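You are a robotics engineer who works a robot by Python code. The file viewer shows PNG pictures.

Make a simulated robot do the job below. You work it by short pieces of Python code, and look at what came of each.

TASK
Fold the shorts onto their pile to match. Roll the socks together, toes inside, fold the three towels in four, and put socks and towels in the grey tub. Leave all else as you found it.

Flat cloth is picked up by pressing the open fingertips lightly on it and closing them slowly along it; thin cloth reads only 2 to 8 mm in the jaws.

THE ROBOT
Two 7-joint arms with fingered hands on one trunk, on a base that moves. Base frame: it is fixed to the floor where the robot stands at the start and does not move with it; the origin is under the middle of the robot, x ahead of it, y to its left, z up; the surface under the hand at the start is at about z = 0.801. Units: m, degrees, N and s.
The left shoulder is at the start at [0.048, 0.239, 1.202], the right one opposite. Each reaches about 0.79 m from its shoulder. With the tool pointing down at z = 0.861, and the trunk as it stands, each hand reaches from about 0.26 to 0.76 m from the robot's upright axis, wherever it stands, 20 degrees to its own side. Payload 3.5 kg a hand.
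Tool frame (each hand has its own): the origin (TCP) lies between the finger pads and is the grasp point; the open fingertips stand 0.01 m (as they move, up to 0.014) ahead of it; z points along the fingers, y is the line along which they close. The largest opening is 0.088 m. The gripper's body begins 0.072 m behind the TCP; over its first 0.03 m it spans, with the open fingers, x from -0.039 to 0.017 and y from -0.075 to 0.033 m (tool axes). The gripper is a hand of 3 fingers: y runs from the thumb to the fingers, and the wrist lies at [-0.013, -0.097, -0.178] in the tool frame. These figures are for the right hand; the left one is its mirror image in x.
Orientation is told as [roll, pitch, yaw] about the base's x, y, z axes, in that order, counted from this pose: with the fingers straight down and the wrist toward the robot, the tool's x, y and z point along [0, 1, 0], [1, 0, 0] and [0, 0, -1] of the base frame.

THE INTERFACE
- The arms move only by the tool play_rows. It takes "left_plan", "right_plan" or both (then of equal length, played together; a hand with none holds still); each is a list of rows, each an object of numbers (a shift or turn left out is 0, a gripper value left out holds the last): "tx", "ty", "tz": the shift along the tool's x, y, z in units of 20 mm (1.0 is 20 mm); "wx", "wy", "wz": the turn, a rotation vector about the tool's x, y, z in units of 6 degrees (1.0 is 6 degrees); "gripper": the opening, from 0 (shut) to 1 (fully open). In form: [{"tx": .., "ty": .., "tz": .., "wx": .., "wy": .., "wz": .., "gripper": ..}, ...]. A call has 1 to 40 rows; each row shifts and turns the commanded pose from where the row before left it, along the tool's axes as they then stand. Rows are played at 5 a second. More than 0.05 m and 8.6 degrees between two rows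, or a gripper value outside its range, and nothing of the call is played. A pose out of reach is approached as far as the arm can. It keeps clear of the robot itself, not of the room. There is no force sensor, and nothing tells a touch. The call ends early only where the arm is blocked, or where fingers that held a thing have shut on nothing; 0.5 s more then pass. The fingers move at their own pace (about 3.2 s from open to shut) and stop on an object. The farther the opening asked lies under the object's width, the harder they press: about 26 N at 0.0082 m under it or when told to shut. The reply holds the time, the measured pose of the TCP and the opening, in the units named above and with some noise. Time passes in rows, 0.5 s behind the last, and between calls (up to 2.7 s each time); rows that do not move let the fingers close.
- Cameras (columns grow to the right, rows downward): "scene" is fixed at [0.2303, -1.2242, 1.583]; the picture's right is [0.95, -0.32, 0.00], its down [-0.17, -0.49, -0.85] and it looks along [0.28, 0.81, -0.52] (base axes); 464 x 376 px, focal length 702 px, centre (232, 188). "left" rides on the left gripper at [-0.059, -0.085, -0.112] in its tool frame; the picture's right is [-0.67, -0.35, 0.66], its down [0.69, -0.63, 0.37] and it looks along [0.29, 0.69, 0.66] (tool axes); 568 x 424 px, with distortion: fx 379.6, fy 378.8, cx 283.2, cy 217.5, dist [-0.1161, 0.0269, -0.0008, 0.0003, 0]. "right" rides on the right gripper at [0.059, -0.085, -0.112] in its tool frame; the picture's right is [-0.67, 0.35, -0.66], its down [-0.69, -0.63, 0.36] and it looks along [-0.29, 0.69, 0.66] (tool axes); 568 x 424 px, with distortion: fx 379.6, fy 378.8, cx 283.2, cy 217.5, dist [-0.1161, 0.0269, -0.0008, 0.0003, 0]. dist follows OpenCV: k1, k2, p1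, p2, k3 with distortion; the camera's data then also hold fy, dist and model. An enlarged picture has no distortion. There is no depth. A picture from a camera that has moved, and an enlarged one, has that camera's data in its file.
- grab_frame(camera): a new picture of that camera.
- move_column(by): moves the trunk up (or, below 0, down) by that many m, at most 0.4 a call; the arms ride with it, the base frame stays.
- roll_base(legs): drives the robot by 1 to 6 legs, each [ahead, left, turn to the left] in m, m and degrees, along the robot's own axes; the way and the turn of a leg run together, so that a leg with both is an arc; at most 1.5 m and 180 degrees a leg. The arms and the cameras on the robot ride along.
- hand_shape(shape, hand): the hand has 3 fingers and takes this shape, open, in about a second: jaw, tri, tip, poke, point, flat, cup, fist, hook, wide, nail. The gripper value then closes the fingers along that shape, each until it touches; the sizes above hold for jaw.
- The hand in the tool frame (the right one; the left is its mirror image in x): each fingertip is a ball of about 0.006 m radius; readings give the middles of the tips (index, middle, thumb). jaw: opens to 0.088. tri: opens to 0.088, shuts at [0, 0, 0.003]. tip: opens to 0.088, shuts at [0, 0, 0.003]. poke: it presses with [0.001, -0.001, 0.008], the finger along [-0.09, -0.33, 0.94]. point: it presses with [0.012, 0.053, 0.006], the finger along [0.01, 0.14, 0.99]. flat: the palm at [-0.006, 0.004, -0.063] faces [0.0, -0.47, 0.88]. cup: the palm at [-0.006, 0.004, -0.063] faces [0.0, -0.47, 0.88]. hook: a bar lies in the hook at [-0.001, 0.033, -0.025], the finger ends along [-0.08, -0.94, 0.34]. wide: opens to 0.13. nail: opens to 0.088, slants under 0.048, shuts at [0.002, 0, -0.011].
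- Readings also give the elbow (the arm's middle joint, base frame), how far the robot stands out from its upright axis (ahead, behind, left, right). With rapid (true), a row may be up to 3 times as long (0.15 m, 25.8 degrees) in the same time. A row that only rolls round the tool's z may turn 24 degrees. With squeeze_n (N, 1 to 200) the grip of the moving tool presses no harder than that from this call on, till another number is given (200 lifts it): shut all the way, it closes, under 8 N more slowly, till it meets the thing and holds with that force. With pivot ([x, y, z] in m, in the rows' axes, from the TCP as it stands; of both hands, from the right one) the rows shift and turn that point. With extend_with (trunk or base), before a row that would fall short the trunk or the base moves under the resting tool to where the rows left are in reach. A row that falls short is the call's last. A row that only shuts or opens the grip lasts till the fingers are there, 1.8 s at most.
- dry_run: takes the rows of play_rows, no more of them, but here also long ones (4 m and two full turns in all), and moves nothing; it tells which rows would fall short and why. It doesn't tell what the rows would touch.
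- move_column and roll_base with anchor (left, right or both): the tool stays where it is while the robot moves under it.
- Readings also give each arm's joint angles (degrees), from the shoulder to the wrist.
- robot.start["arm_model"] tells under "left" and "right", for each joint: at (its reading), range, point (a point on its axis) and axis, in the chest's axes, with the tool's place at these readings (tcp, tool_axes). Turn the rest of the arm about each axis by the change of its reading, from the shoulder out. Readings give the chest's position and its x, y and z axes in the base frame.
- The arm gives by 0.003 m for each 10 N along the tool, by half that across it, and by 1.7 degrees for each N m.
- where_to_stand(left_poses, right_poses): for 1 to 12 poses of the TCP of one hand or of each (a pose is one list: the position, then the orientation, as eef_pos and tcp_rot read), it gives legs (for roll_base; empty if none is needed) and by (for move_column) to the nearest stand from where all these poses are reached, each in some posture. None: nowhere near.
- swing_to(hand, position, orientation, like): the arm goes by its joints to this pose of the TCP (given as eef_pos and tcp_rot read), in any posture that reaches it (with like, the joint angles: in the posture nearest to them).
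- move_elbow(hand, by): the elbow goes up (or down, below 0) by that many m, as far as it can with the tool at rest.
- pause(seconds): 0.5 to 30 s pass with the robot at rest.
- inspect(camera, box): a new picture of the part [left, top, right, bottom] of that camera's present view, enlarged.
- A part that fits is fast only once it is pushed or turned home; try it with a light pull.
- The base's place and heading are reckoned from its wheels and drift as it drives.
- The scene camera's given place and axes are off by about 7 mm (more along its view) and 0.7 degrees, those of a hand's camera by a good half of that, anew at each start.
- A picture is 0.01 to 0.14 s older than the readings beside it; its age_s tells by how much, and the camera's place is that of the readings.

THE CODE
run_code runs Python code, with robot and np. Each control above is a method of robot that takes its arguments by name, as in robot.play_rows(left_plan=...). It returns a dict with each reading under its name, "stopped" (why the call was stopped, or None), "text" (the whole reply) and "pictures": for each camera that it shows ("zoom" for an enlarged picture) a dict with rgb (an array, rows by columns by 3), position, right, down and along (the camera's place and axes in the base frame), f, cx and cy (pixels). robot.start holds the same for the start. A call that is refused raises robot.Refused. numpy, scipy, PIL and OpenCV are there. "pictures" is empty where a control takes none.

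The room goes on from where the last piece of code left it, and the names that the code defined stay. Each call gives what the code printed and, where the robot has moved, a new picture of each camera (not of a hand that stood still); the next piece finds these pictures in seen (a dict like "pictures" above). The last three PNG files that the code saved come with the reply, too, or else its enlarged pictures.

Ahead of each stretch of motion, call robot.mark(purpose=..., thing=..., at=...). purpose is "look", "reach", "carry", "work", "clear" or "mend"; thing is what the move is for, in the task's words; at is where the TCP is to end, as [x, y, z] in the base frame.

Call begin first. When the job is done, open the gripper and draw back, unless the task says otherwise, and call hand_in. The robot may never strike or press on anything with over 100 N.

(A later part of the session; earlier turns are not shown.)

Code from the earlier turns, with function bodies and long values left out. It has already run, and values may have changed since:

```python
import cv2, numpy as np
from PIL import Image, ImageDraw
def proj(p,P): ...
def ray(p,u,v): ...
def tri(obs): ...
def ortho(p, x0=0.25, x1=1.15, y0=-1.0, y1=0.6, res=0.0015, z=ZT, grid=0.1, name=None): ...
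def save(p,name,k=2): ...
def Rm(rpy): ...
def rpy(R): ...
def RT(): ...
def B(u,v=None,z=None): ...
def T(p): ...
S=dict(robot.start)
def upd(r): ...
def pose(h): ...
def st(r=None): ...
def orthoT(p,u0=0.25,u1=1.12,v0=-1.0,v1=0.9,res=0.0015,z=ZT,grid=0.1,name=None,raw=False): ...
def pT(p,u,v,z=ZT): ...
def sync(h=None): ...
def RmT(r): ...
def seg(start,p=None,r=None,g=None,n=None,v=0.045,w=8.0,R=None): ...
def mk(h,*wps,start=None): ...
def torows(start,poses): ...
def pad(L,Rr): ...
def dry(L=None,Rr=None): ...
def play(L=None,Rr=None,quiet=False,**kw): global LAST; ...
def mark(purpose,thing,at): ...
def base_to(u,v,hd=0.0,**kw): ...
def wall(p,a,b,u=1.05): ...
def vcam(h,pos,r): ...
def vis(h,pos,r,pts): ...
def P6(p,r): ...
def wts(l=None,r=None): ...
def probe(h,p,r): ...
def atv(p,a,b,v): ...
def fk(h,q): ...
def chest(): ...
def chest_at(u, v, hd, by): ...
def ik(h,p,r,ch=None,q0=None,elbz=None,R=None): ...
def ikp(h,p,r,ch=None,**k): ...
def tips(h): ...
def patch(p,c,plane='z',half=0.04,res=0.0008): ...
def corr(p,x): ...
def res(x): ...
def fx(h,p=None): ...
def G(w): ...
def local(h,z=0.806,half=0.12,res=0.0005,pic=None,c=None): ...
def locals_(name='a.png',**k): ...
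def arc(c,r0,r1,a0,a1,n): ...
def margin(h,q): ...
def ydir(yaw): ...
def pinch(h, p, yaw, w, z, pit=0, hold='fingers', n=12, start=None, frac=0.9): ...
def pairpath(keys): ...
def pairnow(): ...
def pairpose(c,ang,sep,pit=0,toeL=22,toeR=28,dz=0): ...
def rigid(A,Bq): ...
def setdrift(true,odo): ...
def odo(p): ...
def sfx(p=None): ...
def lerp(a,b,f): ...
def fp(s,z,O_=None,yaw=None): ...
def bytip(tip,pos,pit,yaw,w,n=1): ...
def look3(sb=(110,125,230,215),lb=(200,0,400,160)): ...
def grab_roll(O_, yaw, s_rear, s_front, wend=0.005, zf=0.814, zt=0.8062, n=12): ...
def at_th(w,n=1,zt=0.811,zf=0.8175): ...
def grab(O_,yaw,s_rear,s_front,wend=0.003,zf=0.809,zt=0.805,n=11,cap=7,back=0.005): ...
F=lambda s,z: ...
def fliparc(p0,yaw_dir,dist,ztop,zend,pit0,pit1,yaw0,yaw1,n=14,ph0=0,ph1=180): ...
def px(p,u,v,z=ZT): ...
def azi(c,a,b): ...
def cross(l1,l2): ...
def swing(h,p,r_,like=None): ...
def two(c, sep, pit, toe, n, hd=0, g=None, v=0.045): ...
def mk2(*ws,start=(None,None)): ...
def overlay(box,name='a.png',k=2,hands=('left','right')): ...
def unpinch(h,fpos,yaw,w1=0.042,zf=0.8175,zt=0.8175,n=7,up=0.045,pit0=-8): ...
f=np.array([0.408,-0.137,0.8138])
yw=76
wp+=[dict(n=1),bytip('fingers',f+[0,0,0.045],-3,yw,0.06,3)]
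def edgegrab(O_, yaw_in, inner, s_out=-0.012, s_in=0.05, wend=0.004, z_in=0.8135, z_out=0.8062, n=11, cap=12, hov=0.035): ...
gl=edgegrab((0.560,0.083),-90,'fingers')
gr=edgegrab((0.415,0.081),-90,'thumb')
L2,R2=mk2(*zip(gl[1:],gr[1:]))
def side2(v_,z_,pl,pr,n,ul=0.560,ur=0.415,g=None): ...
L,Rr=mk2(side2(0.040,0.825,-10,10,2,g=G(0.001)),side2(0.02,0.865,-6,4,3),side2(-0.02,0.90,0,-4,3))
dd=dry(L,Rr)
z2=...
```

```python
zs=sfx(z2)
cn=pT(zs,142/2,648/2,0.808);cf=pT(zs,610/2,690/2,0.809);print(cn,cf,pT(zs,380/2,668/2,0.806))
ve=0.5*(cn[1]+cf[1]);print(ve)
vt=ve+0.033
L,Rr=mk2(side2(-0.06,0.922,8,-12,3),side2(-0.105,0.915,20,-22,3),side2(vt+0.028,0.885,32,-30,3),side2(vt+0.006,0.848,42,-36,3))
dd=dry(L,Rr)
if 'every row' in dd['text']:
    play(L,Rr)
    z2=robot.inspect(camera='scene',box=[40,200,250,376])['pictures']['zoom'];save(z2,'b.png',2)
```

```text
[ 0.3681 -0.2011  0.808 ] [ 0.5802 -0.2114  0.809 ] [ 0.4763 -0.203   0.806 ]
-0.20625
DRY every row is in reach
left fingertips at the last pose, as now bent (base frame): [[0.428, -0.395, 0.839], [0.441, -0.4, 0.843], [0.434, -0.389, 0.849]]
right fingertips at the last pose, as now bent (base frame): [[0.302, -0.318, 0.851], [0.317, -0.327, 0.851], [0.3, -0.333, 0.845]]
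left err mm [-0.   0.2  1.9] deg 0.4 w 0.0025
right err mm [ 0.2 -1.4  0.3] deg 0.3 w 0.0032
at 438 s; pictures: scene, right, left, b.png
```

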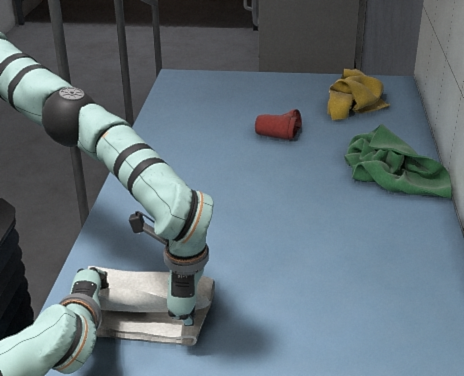

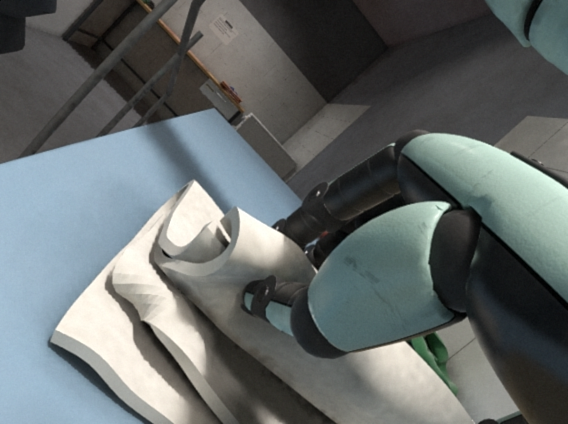

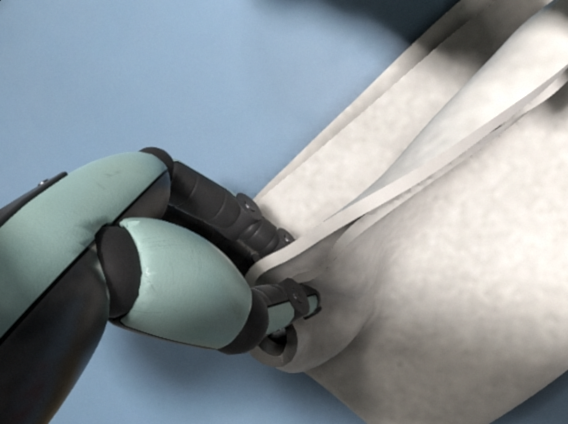

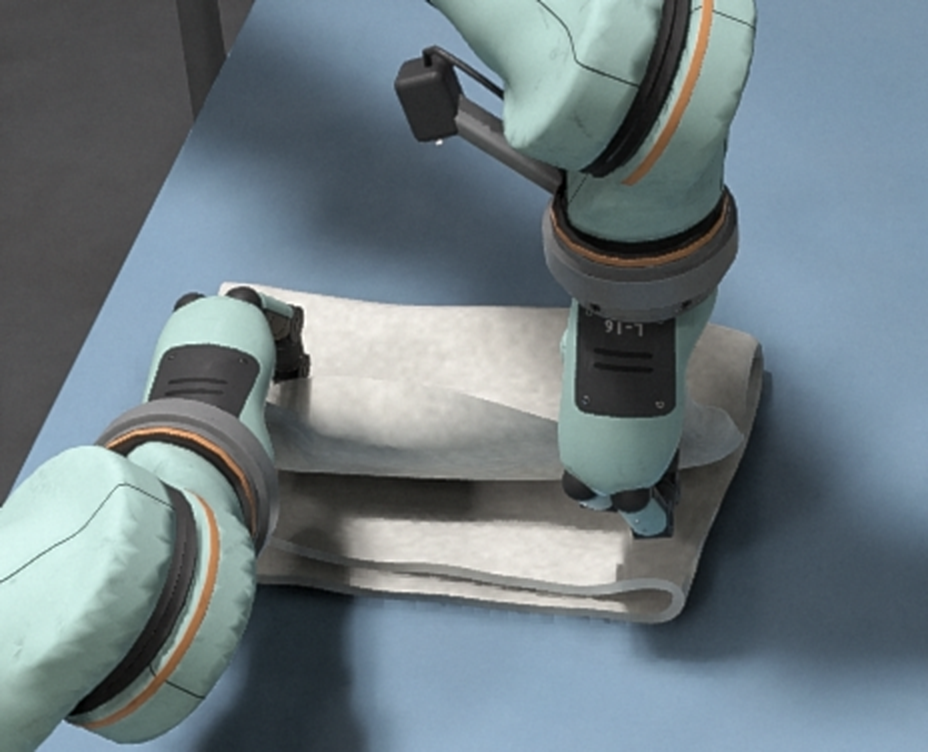

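```python
def flop(h,upper,pos,yaw,pit0,z0=0.836,z1=0.828,w1=0.052,up=0.05):
    # upper: the tips on top of the flap; they stay, the others open away
    p=np.array([pos[0],pos[1],0.]);s=np.sign(pit0)
    o=[bytip(upper,p+[0,0,z0+0.002],pit0,yaw,0.002,2),bytip(upper,p+[0,0,z0],pit0*0.75,yaw,0.014,2),
       bytip(upper,p+[0,0,(z0+z1)/2],pit0*0.35,yaw,0.034,3),bytip(upper,p+[0,0,z1],s*2,yaw,w1,3),dict(n=1),
       bytip(upper,p+[0,0,z1+up],0,yaw,w1,3)]
    o[0]['g']=G(0.001);return o
wl=flop('left','thumb',(0.549,-0.172),-92,40);wr=flop('right','fingers',(0.404,-0.166),88,-36)
L,Rr=mk2(*zip(wl,wr));dd=dry(L,Rr)
if 'every row' in dd['text']:
    play(L,Rr)
    z2=robot.inspect(camera='scene',box=[40,200,250,376])['pictures']['zoom'];save(z2,'b.png',2)
    lp=robot.grab_frame(camera='left')['pictures']['left'];rp=robot.grab_frame(camera='right')['pictures']['right']
    Image.fromarray(np.hstack([local('left',0.815,pic=lp),local('right',0.815,pic=rp)])).save('a.png')
```

```text
DRY every row is in reach
left fingertips at the last pose, as now bent (base frame): [[0.398, -0.424, 0.88], [0.414, -0.428, 0.881], [0.408, -0.416, 0.881]]
right fingertips at the last pose, as now bent (base frame): [[0.279, -0.341, 0.877], [0.293, -0.349, 0.877], [0.277, -0.356, 0.88]]
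left err mm [-0.3  1.2  1.3] deg 0.6 w 0.0507
right err mm [ 0.1 -0.5  0.3] deg 0.4 w 0.0524
at 441 s; pictures: scene, right, left, b.png, a.png
```

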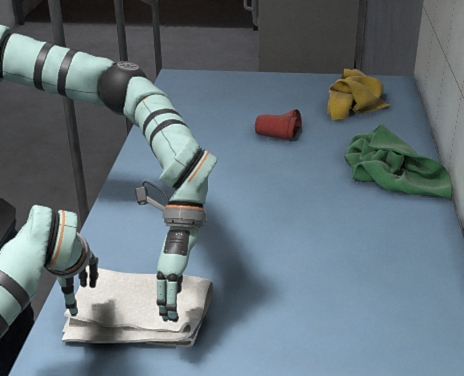

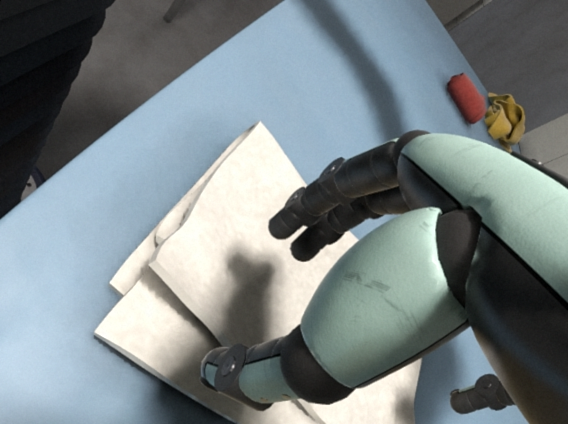

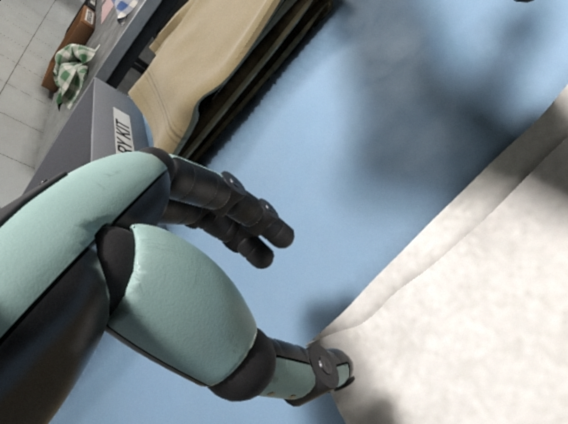

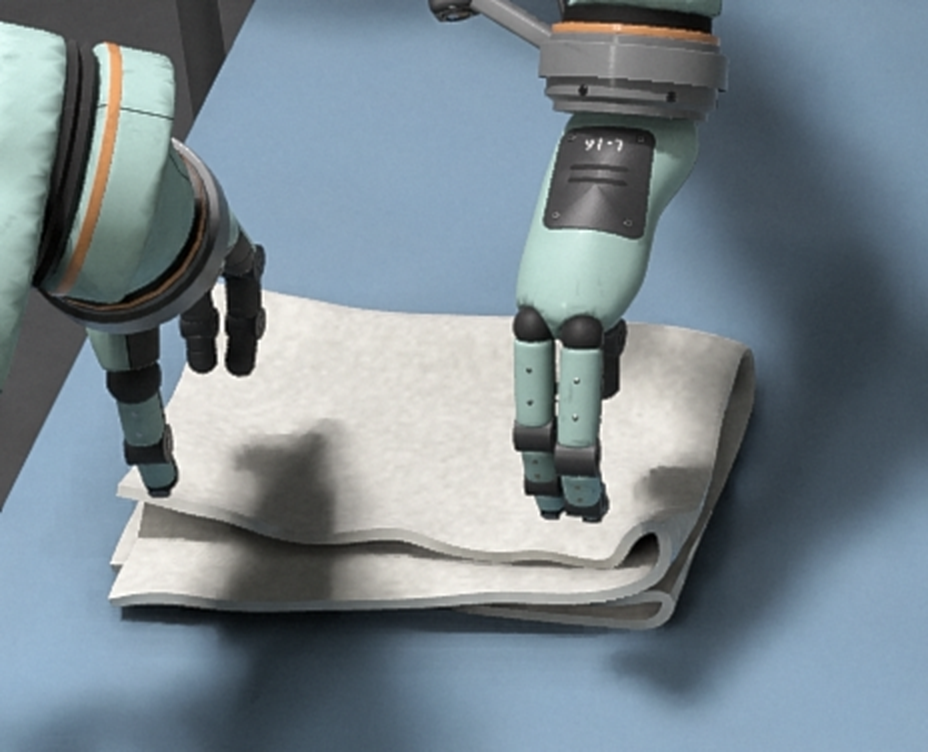

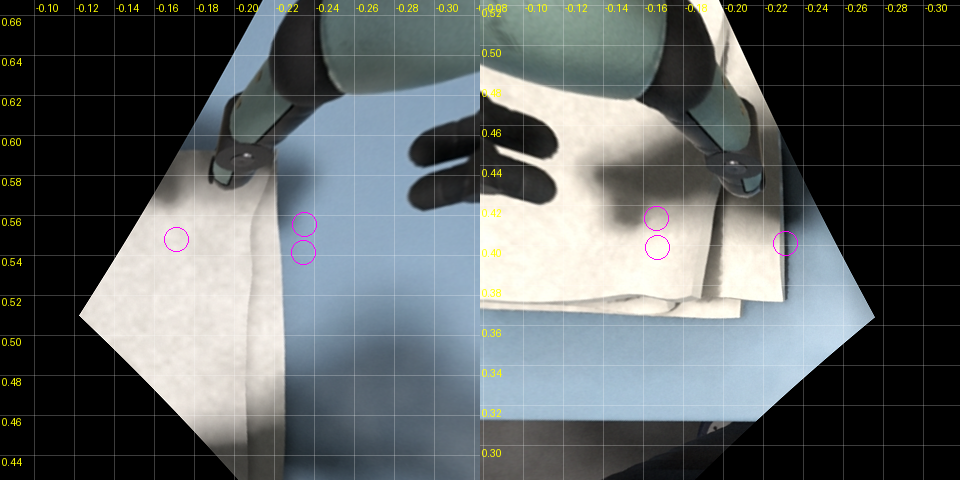

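```python
z3=robot.inspect(camera='right',box=[70,100,330,360])['pictures']['zoom'];save(z3,'a.png',2)
z2=robot.inspect(camera='scene',box=[50,255,150,355])['pictures']['zoom'];save(z2,'b.png',2)
z4=robot.inspect(camera='scene',box=[40,200,250,376])['pictures']['zoom']
orthoT(sfx(z4),0.33,0.63,-0.27,0.0,res=0.0004,z=0.818,grid=0.02,name='c.png')
```

```text
at 441 s; pictures: a.png, b.png, c.png
```

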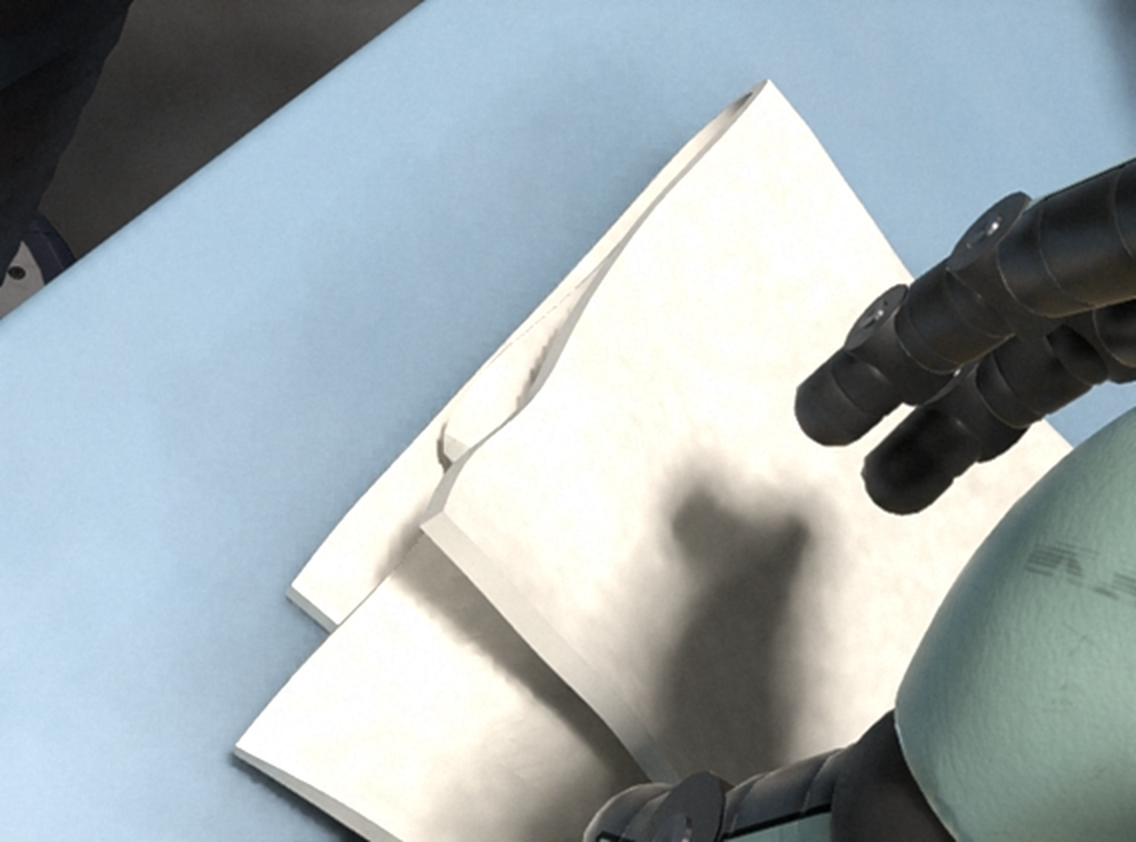

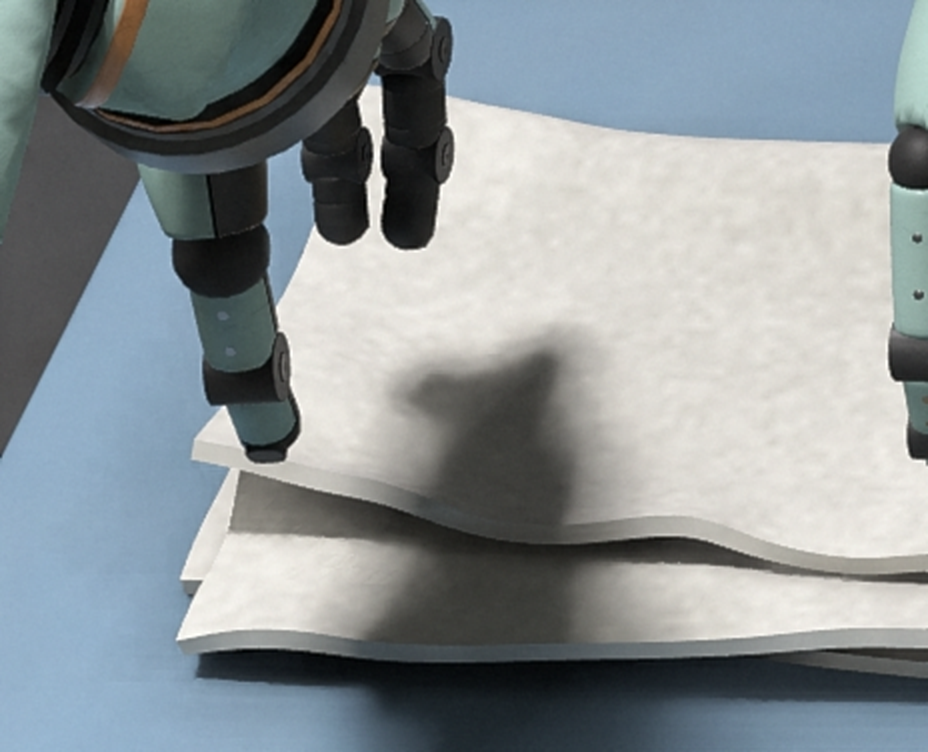

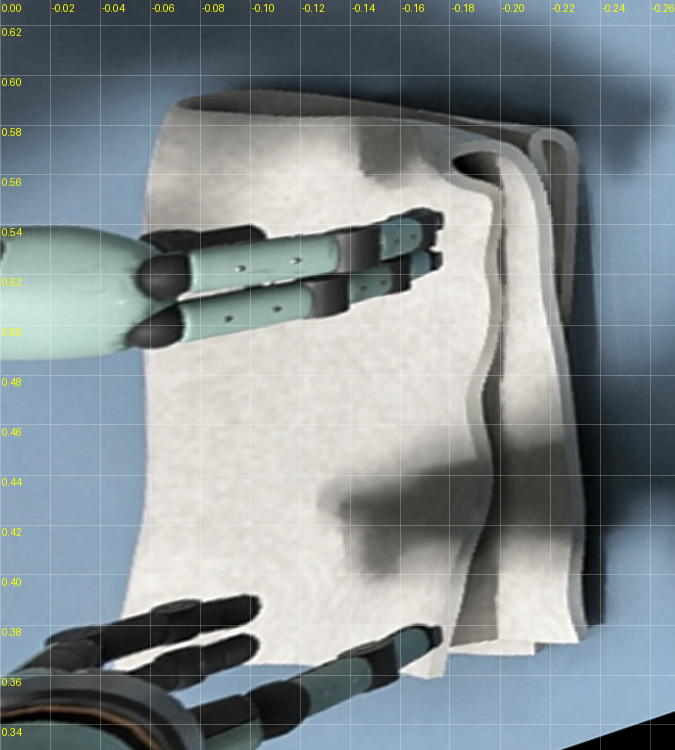

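```python
def tipspose(thumb,fing,yaw,n=1):
    # hand pose from the wanted centres of thumb tip and finger tips
    thumb=np.array(thumb,float);fing=np.array(fing,float);d=fing-thumb;L_=np.linalg.norm(d)
    pit=-np.degrees(np.arcsin(d[2]/L_))
    return bytip('fingers',fing,pit,yaw,max(0,L_-0.012),n)
U=0.402
wp=[tipspose((U,-0.244,0.835),(U,-0.168,0.848),90,3),tipspose((U,-0.244,0.8085),(U,-0.168,0.8235),90,3),
    tipspose((U,-0.225,0.8085),(U,-0.168,0.8235),90,4),tipspose((U,-0.214,0.818),(U,-0.168,0.825),90,3),
    tipspose((U,-0.198,0.823),(U,-0.169,0.828),90,3),tipspose((U,-0.184,0.826),(U,-0.170,0.831),90,3),dict(n=2),
    tipspose((U,-0.178,0.842),(U,-0.166,0.847),90,3)]
Rr=mk('right',*wp);dd=dry(None,Rr)
if 'every row' in dd['text']:
    mark('mend','white towel: line up the near corner',wp[-1]['p'])
    play(None,Rr)
    z3=robot.inspect(camera='right',box=[30,130,330,400])['pictures']['zoom'];save(z3,'a.png',1.6)
    z2=robot.inspect(camera='scene',box=[40,240,220,376])['pictures']['zoom'];save(z2,'b.png',2)
```

```text
DRY every row is in reach
right fingertips at the last pose, as now bent (base frame): [[0.297, -0.3, 0.857], [0.31, -0.306, 0.857], [0.276, -0.356, 0.832]]
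right err mm [-0.1 -1.  -0.3] deg 0.2 w 0.011
at 446 s; pictures: scene, right, a.png, b.png
```

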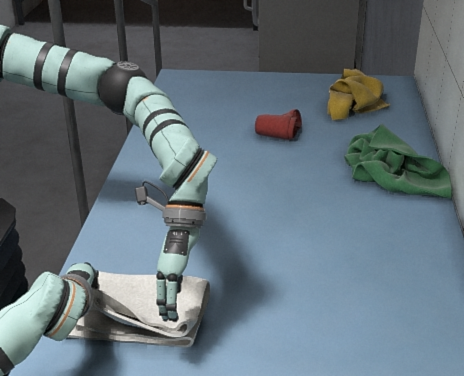

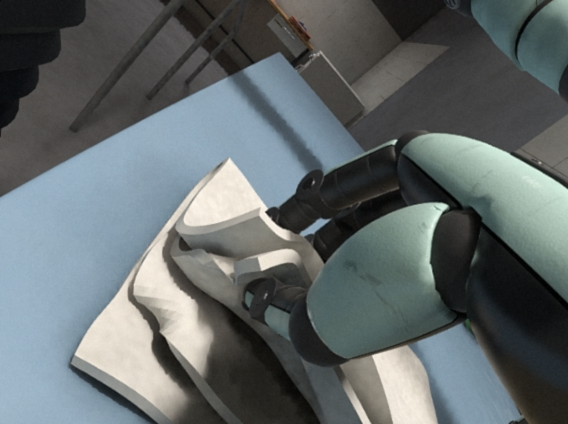

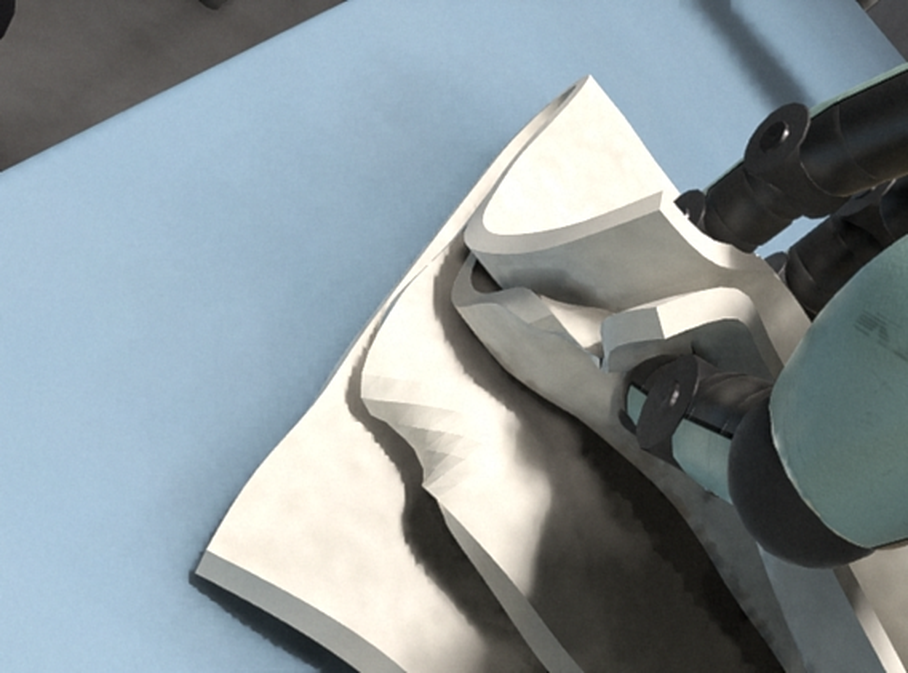

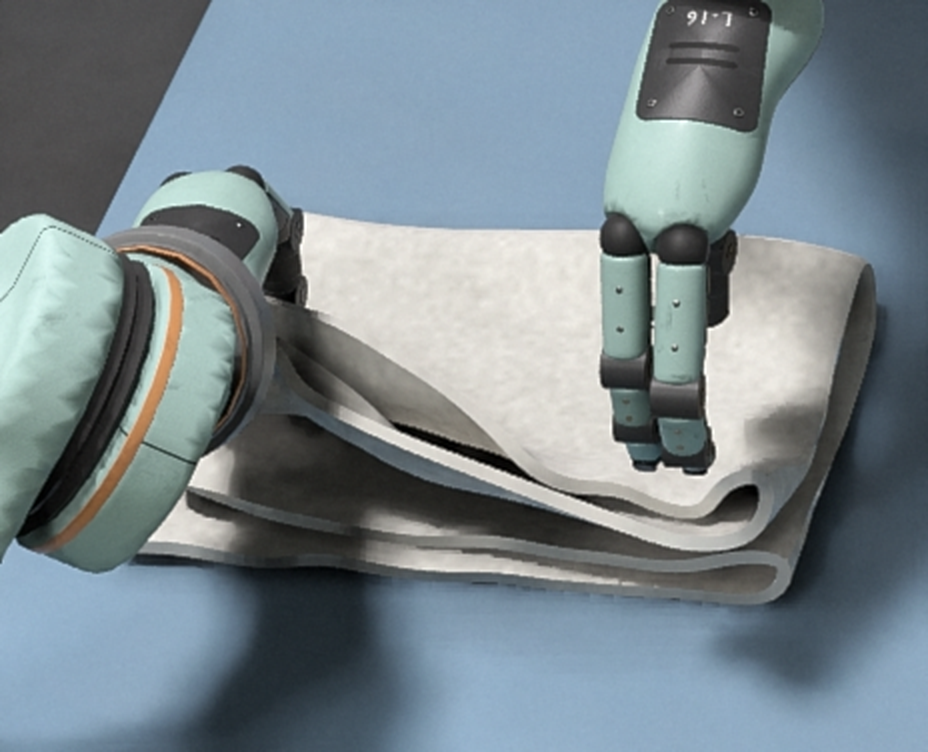

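```python
lp=robot.grab_frame(camera='left')['pictures']['left'];rp=robot.grab_frame(camera='right')['pictures']['right']
Image.fromarray(np.hstack([local('left',0.828,pic=lp,c=np.array([0.48,-0.16,0])),local('right',0.812,pic=rp,c=np.array([0.44,-0.17,0]))])).save('a.png')
save(lp,'b.png',1.5)
z2=robot.inspect(camera='scene',box=[40,240,220,376])['pictures']['zoom']
orthoT(sfx(z2),0.36,0.60,-0.28,-0.04,res=0.0005,z=0.828,grid=0.02,name='c.png')
```

```text
at 446 s; pictures: a.png, b.png, c.png
```

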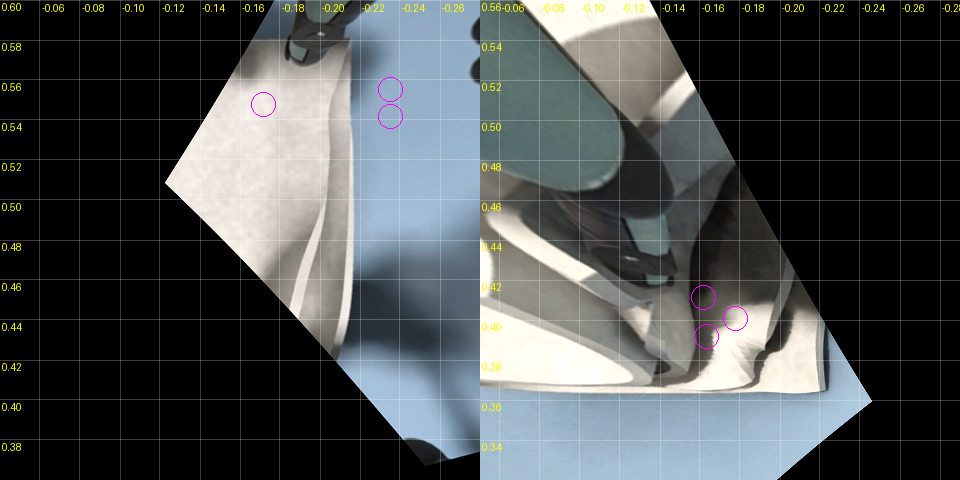

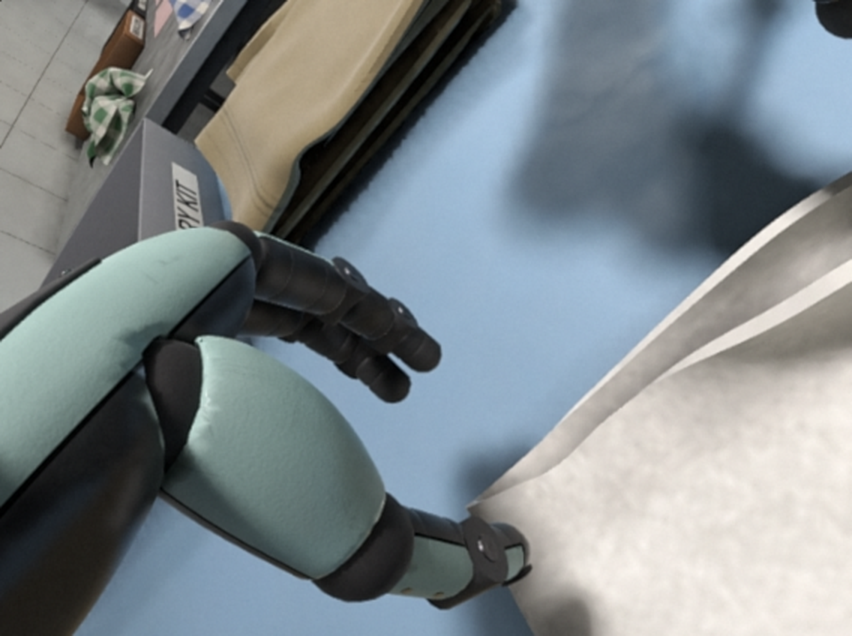

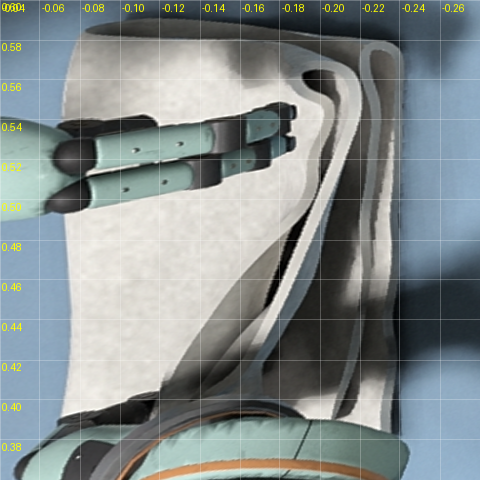

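```python
def tipsposeT(thumb,fing,yaw,n=1):
    thumb=np.array(thumb,float);fing=np.array(fing,float);d=fing-thumb;L_=np.linalg.norm(d)
    return bytip('thumb',thumb,-np.degrees(np.arcsin(d[2]/L_)),yaw,max(0,L_-0.012),n)
U=0.524;yw=-96;dv=lambda s,z: np.array([U,-0.166,0])+ydir(yw)*s+[0,0,z]
wp=[tipsposeT(dv(0,0.852),dv(0.073,0.846),yw,3),tipsposeT(dv(0,0.829),dv(0.073,0.822),yw,3),
    tipsposeT(dv(0,0.829),dv(0.035,0.822),yw,6),tipsposeT(dv(0.002,0.831),dv(0.016,0.826),yw,4),dict(g=G(0.001),n=2),
    tipsposeT(dv(0.002,0.847),dv(0.014,0.843),yw,3)]
L=mk('left',*wp);dd=dry(L,None)
if 'every row' in dd['text']:
    mark('mend','white towel: open the second fold',wp[-1]['p'])
    play(L,None)
    z2=robot.inspect(camera='scene',box=[40,240,220,376])['pictures']['zoom'];save(z2,'b.png',2);st()
```

```text
DRY every row is in reach
left fingertips at the last pose, as now bent (base frame): [[0.377, -0.404, 0.835], [0.389, -0.412, 0.835], [0.413, -0.355, 0.856]]
left err mm [-0.2  0.7  1.2] deg 0.3 w 0.0025
left T [ 0.5228 -0.1742  0.849 ] rpyT [  0.1  18.2 -95.9] w 0.0025 j [88.8, 16.5, -78.5, 68.0, 113.1, -75.9, -7.9] elbT [0.41 0.12 1.1 ]
right T [ 0.4017 -0.1738  0.8475] rpyT [  0.2 -22.5  89.9] w 0.011 j [22.9, 43.2, -26.0, 118.1, 110.1, -73.5, -29.4] elbT [ 0.2  -0.52  0.92]
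base T [ 0.034 -0.086] -0.2 trunk [-0.217, 0.237] chestT [ 0.055 -0.089  1.142] out [0.55, 0.24, 0.3, 0.5] t 451.0
at 451 s; pictures: scene, left, b.png
```

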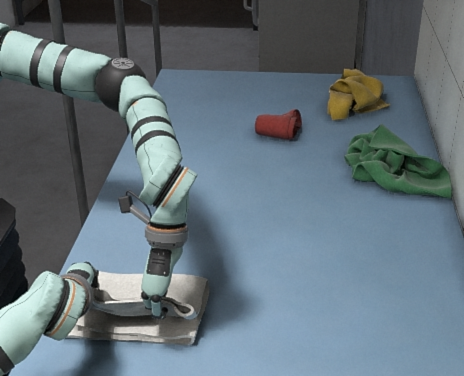

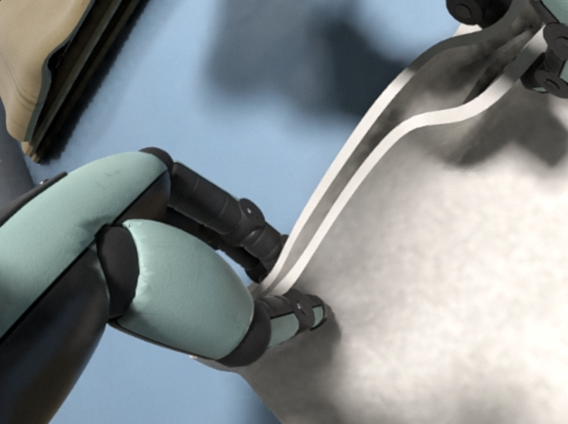

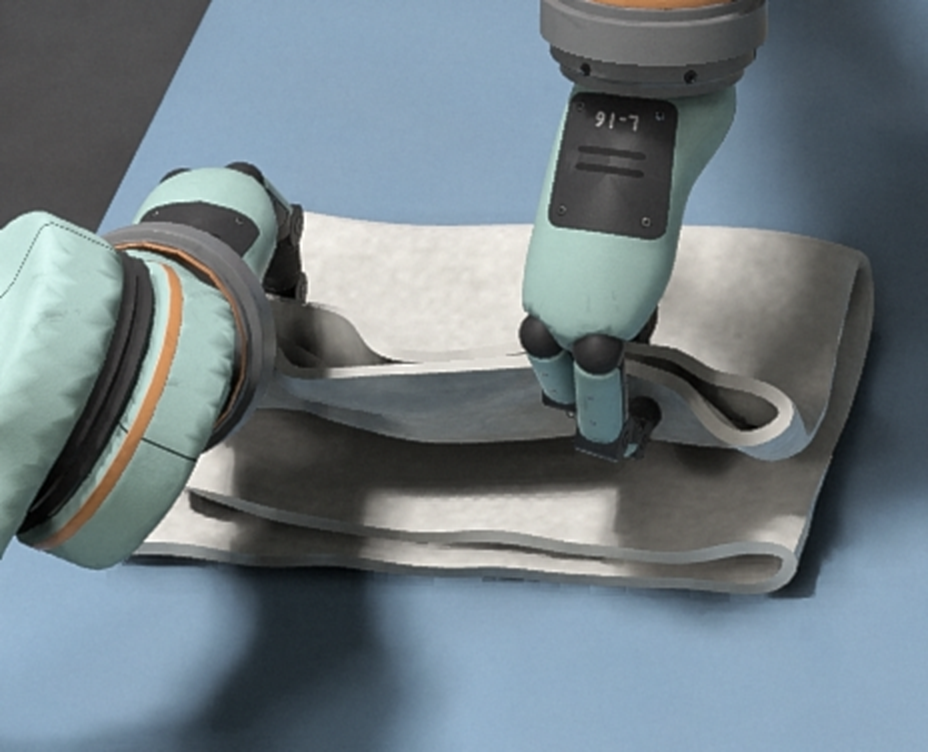

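```python
def sd(v_,z_,pl,pr,n,ul,ur,yl=-92,yr=90):
    return dict(p=(ul,v_,z_),r=(0,pl,yl),n=n),dict(p=(ur,v_,z_),r=(0,pr,yr),n=n)
L,Rr=mk2(sd(-0.145,0.885,10,-12,3,0.525,0.402),sd(-0.09,0.91,0,0,3,0.527,0.403),sd(-0.03,0.905,-12,14,3,0.529,0.404),sd(0.025,0.872,-22,26,3,0.531,0.405),sd(0.056,0.838,-30,34,3,0.532,0.406))
wl=flop('left','fingers',(0.532,0.055),-90,-30,z0=0.828,z1=0.820,up=0.045);wr=flop('right','thumb',(0.406,0.055),90,34,z0=0.83,z1=0.820,up=0.045)
L2,R2=mk2(*zip(wl,wr),start=(L[-1],Rr[-1]))
dd=dry(L+L2,Rr+R2)
if 'every row' in dd['text']:
    play(L+L2,Rr+R2)
    z2=robot.inspect(camera='scene',box=[20,170,270,376])['pictures']['zoom'];save(z2,'b.png',2)
    orthoT(sfx(z2),0.33,0.68,-0.27,0.13,res=0.0005,z=0.81,grid=0.02,name='c.png')
    z2=robot.inspect(camera='scene',box=[55,285,135,350])['pictures']['zoom'];save(z2,'a.png',1.5)
```

```text
DRY every row is in reach
left fingertips at the last pose, as now bent (base frame): [[0.51, -0.151, 0.864], [0.52, -0.158, 0.863], [0.521, -0.141, 0.865]]
right fingertips at the last pose, as now bent (base frame): [[0.4, -0.082, 0.865], [0.418, -0.088, 0.865], [0.401, -0.1, 0.868]]
left err mm [-0.8  2.3 -1. ] deg 0.8 w 0.0524
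right err mm [-0.1  0.7  0.2] deg 0.2 w 0.0517
at 457 s; pictures: scene, right, left, b.png, c.png, a.png
```

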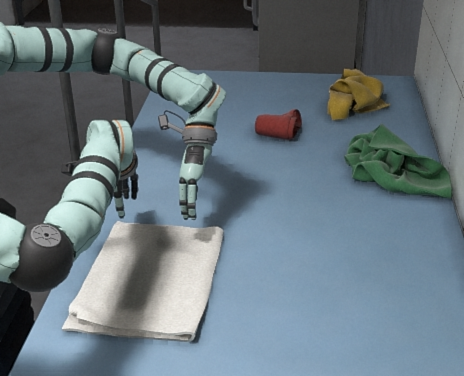

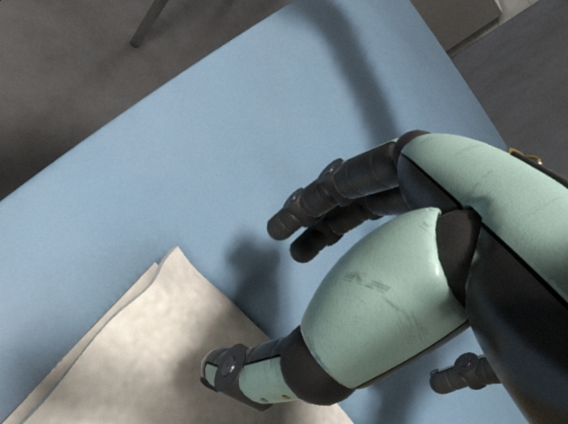

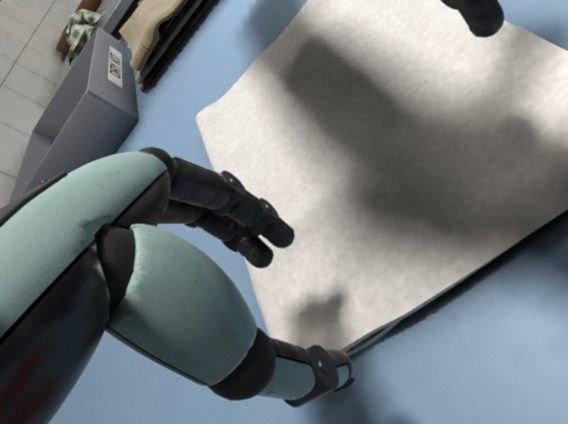

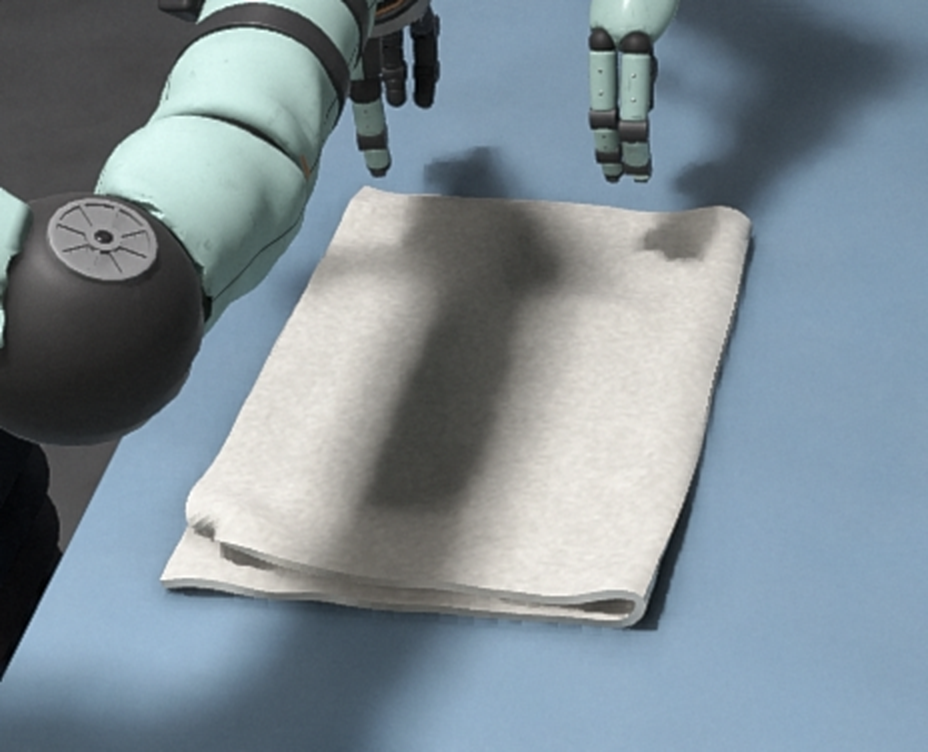

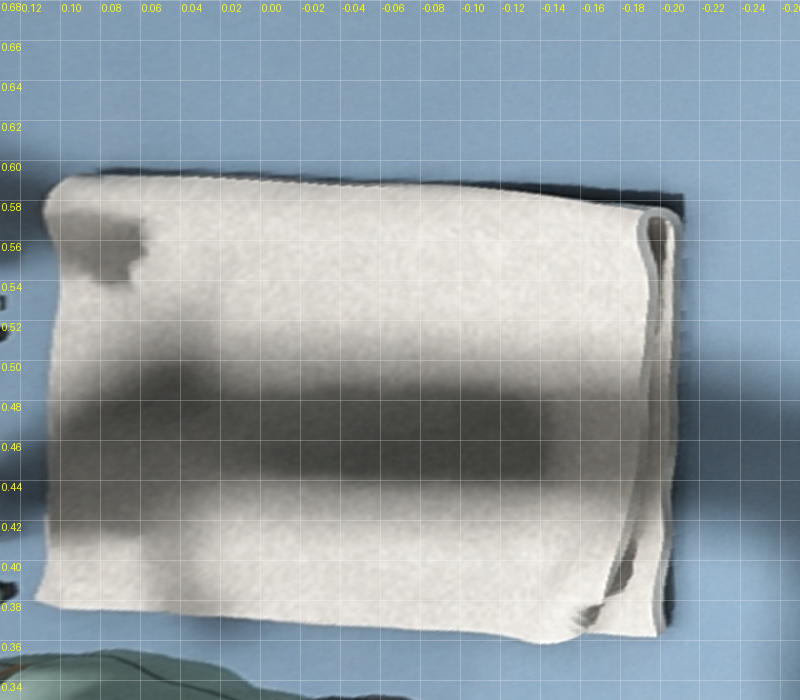

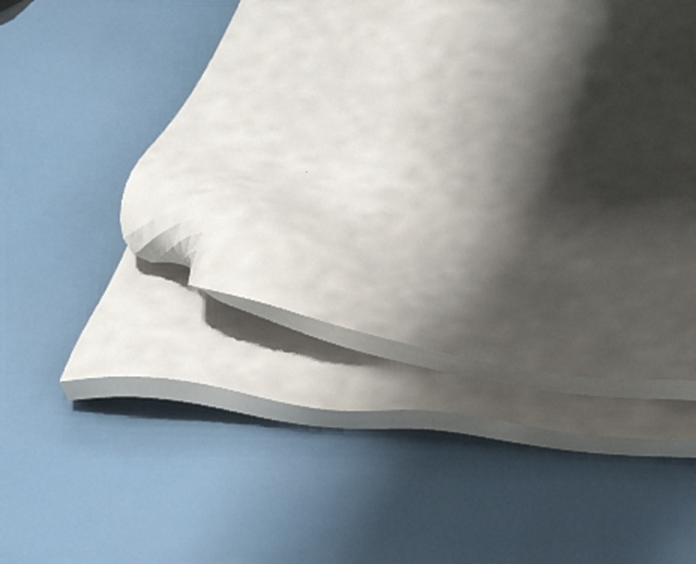

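```python
U=0.412
wp=[dict(p=(0.41,-0.05,0.872),r=(0,0,90),g=G(0.052),n=3),tipspose((U,-0.203,0.845),(U,-0.138,0.845),90,4),tipspose((U,-0.203,0.8148),(U,-0.138,0.8145),90,4),
    tipspose((U,-0.172,0.8148),(U,-0.138,0.8145),90,6),tipspose((U,-0.154,0.818),(U,-0.140,0.821),90,4),dict(n=2),
    tipspose((U,-0.15,0.852),(U,-0.138,0.856),90,4)]
Rr=mk('right',*wp)
L=mk('left',dict(p=(0.545,-0.10,0.875),r=(0,0,-90),g=G(0.05),n=7))
dd=dry(L,Rr)
if 'every row' in dd['text']:
    mark('mend','white towel: dog-eared corner',wp[-1]['p'])
    play(L,Rr)
    z3=robot.inspect(camera='right',box=[30,130,330,400])['pictures']['zoom'];save(z3,'a.png',1.6)
    z2=robot.inspect(camera='scene',box=[40,240,220,376])['pictures']['zoom'];save(z2,'b.png',2)
```

```text
DRY every row is in reach
left fingertips at the last pose, as now bent (base frame): [[0.431, -0.35, 0.872], [0.444, -0.356, 0.873], [0.463, -0.295, 0.873]]
right fingertips at the last pose, as now bent (base frame): [[0.319, -0.278, 0.863], [0.331, -0.284, 0.864], [0.296, -0.336, 0.845]]
left err mm [0.2 1.2 1.2] deg 0.3 w 0.0505
right err mm [ 0.2 -0.1  0.4] deg 0.2 w 0.0057
at 463 s; pictures: scene, right, left, a.png, b.png
```

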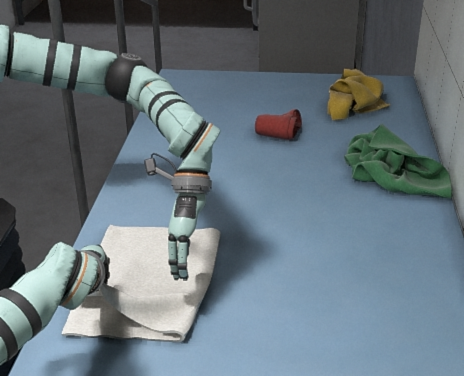

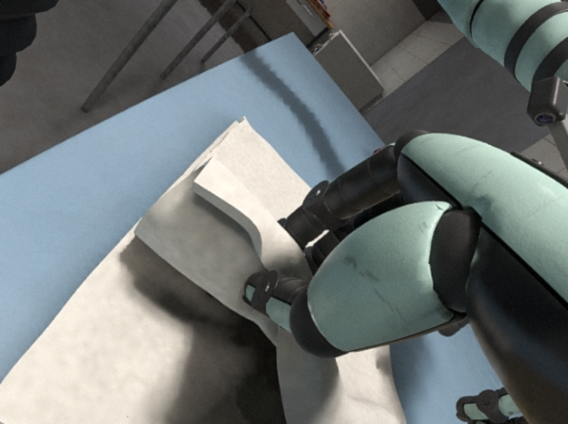

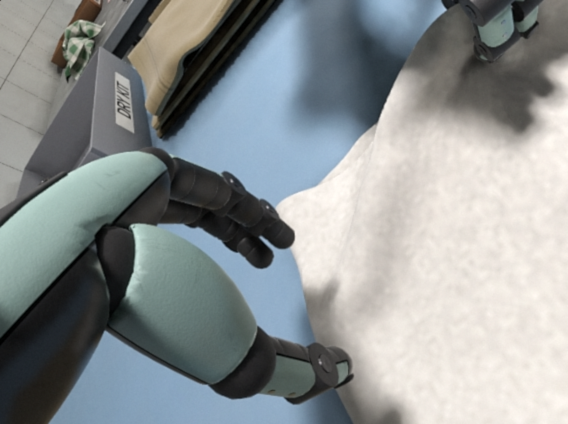

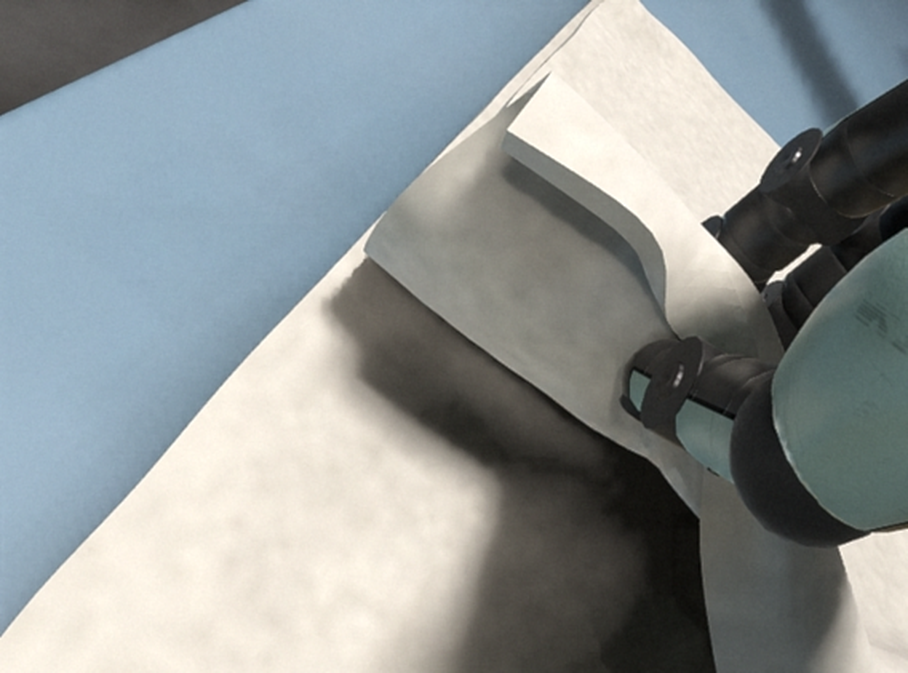

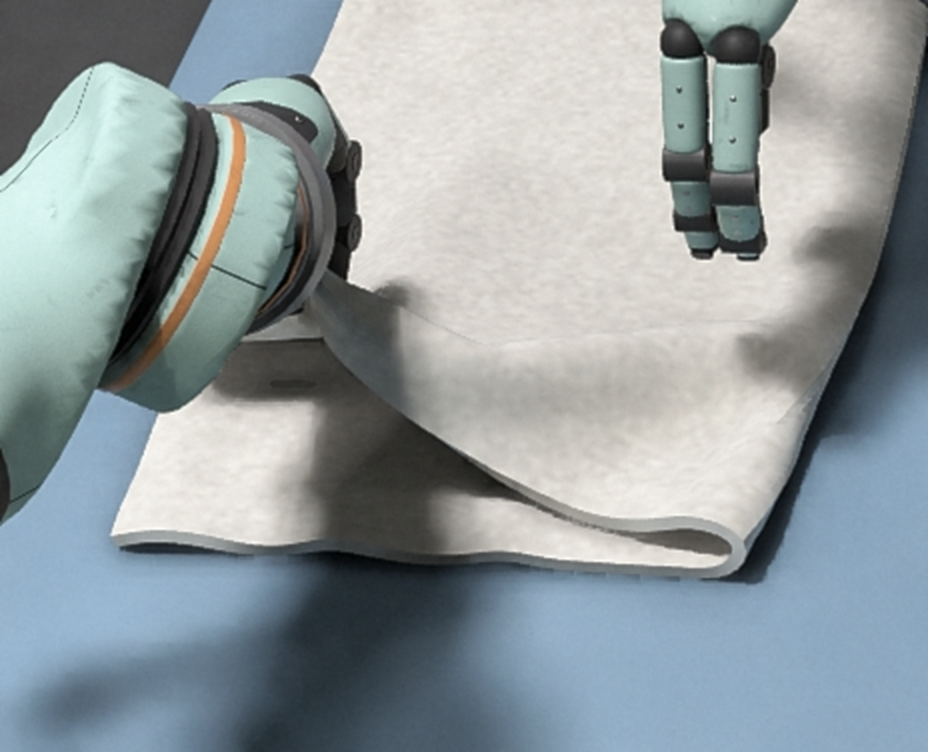

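```python
wp=[tipspose((U,-0.157,0.826),(U,-0.145,0.828),90,3),tipspose((U,-0.175,0.822),(U,-0.145,0.820),90,3),tipspose((U,-0.212,0.821),(U,-0.145,0.817),90,5),dict(n=1),
    tipspose((U,-0.218,0.846),(U,-0.152,0.852),90,3)]
Rr=mk('right',*wp)
L=mk('left',dict(n=9),dict(bytip('thumb',(0.535,-0.15,0.853),6,-92,0.054,6)))
dd=dry(L,Rr)
if 'every row' in dd['text']:
    play(L,Rr)
    lp=robot.grab_frame(camera='left')['pictures']['left'];rp=robot.grab_frame(camera='right')['pictures']['right']
    Image.fromarray(np.hstack([local('left',0.808,pic=lp),local('right',0.808,pic=rp)])).save('a.png')
    z2=robot.inspect(camera='scene',box=[20,170,270,376])['pictures']['zoom'];save(z2,'b.png',2)
    orthoT(sfx(z2),0.33,0.68,-0.27,0.13,res=0.0005,z=0.808,grid=0.02,name='c.png')
```

```text
DRY every row is in reach
left fingertips at the last pose, as now bent (base frame): [[0.385, -0.419, 0.847], [0.397, -0.425, 0.848], [0.418, -0.366, 0.854]]
right fingertips at the last pose, as now bent (base frame): [[0.292, -0.333, 0.85], [0.304, -0.343, 0.851], [0.29, -0.345, 0.852]]
left err mm [-0.2  0.8  1.4] deg 0.7 w 0.0545
right err mm [ 0.1 -0.9  0.2] deg 0.4 w 0.0553
at 467 s; pictures: scene, right, left, a.png, b.png, c.png
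```

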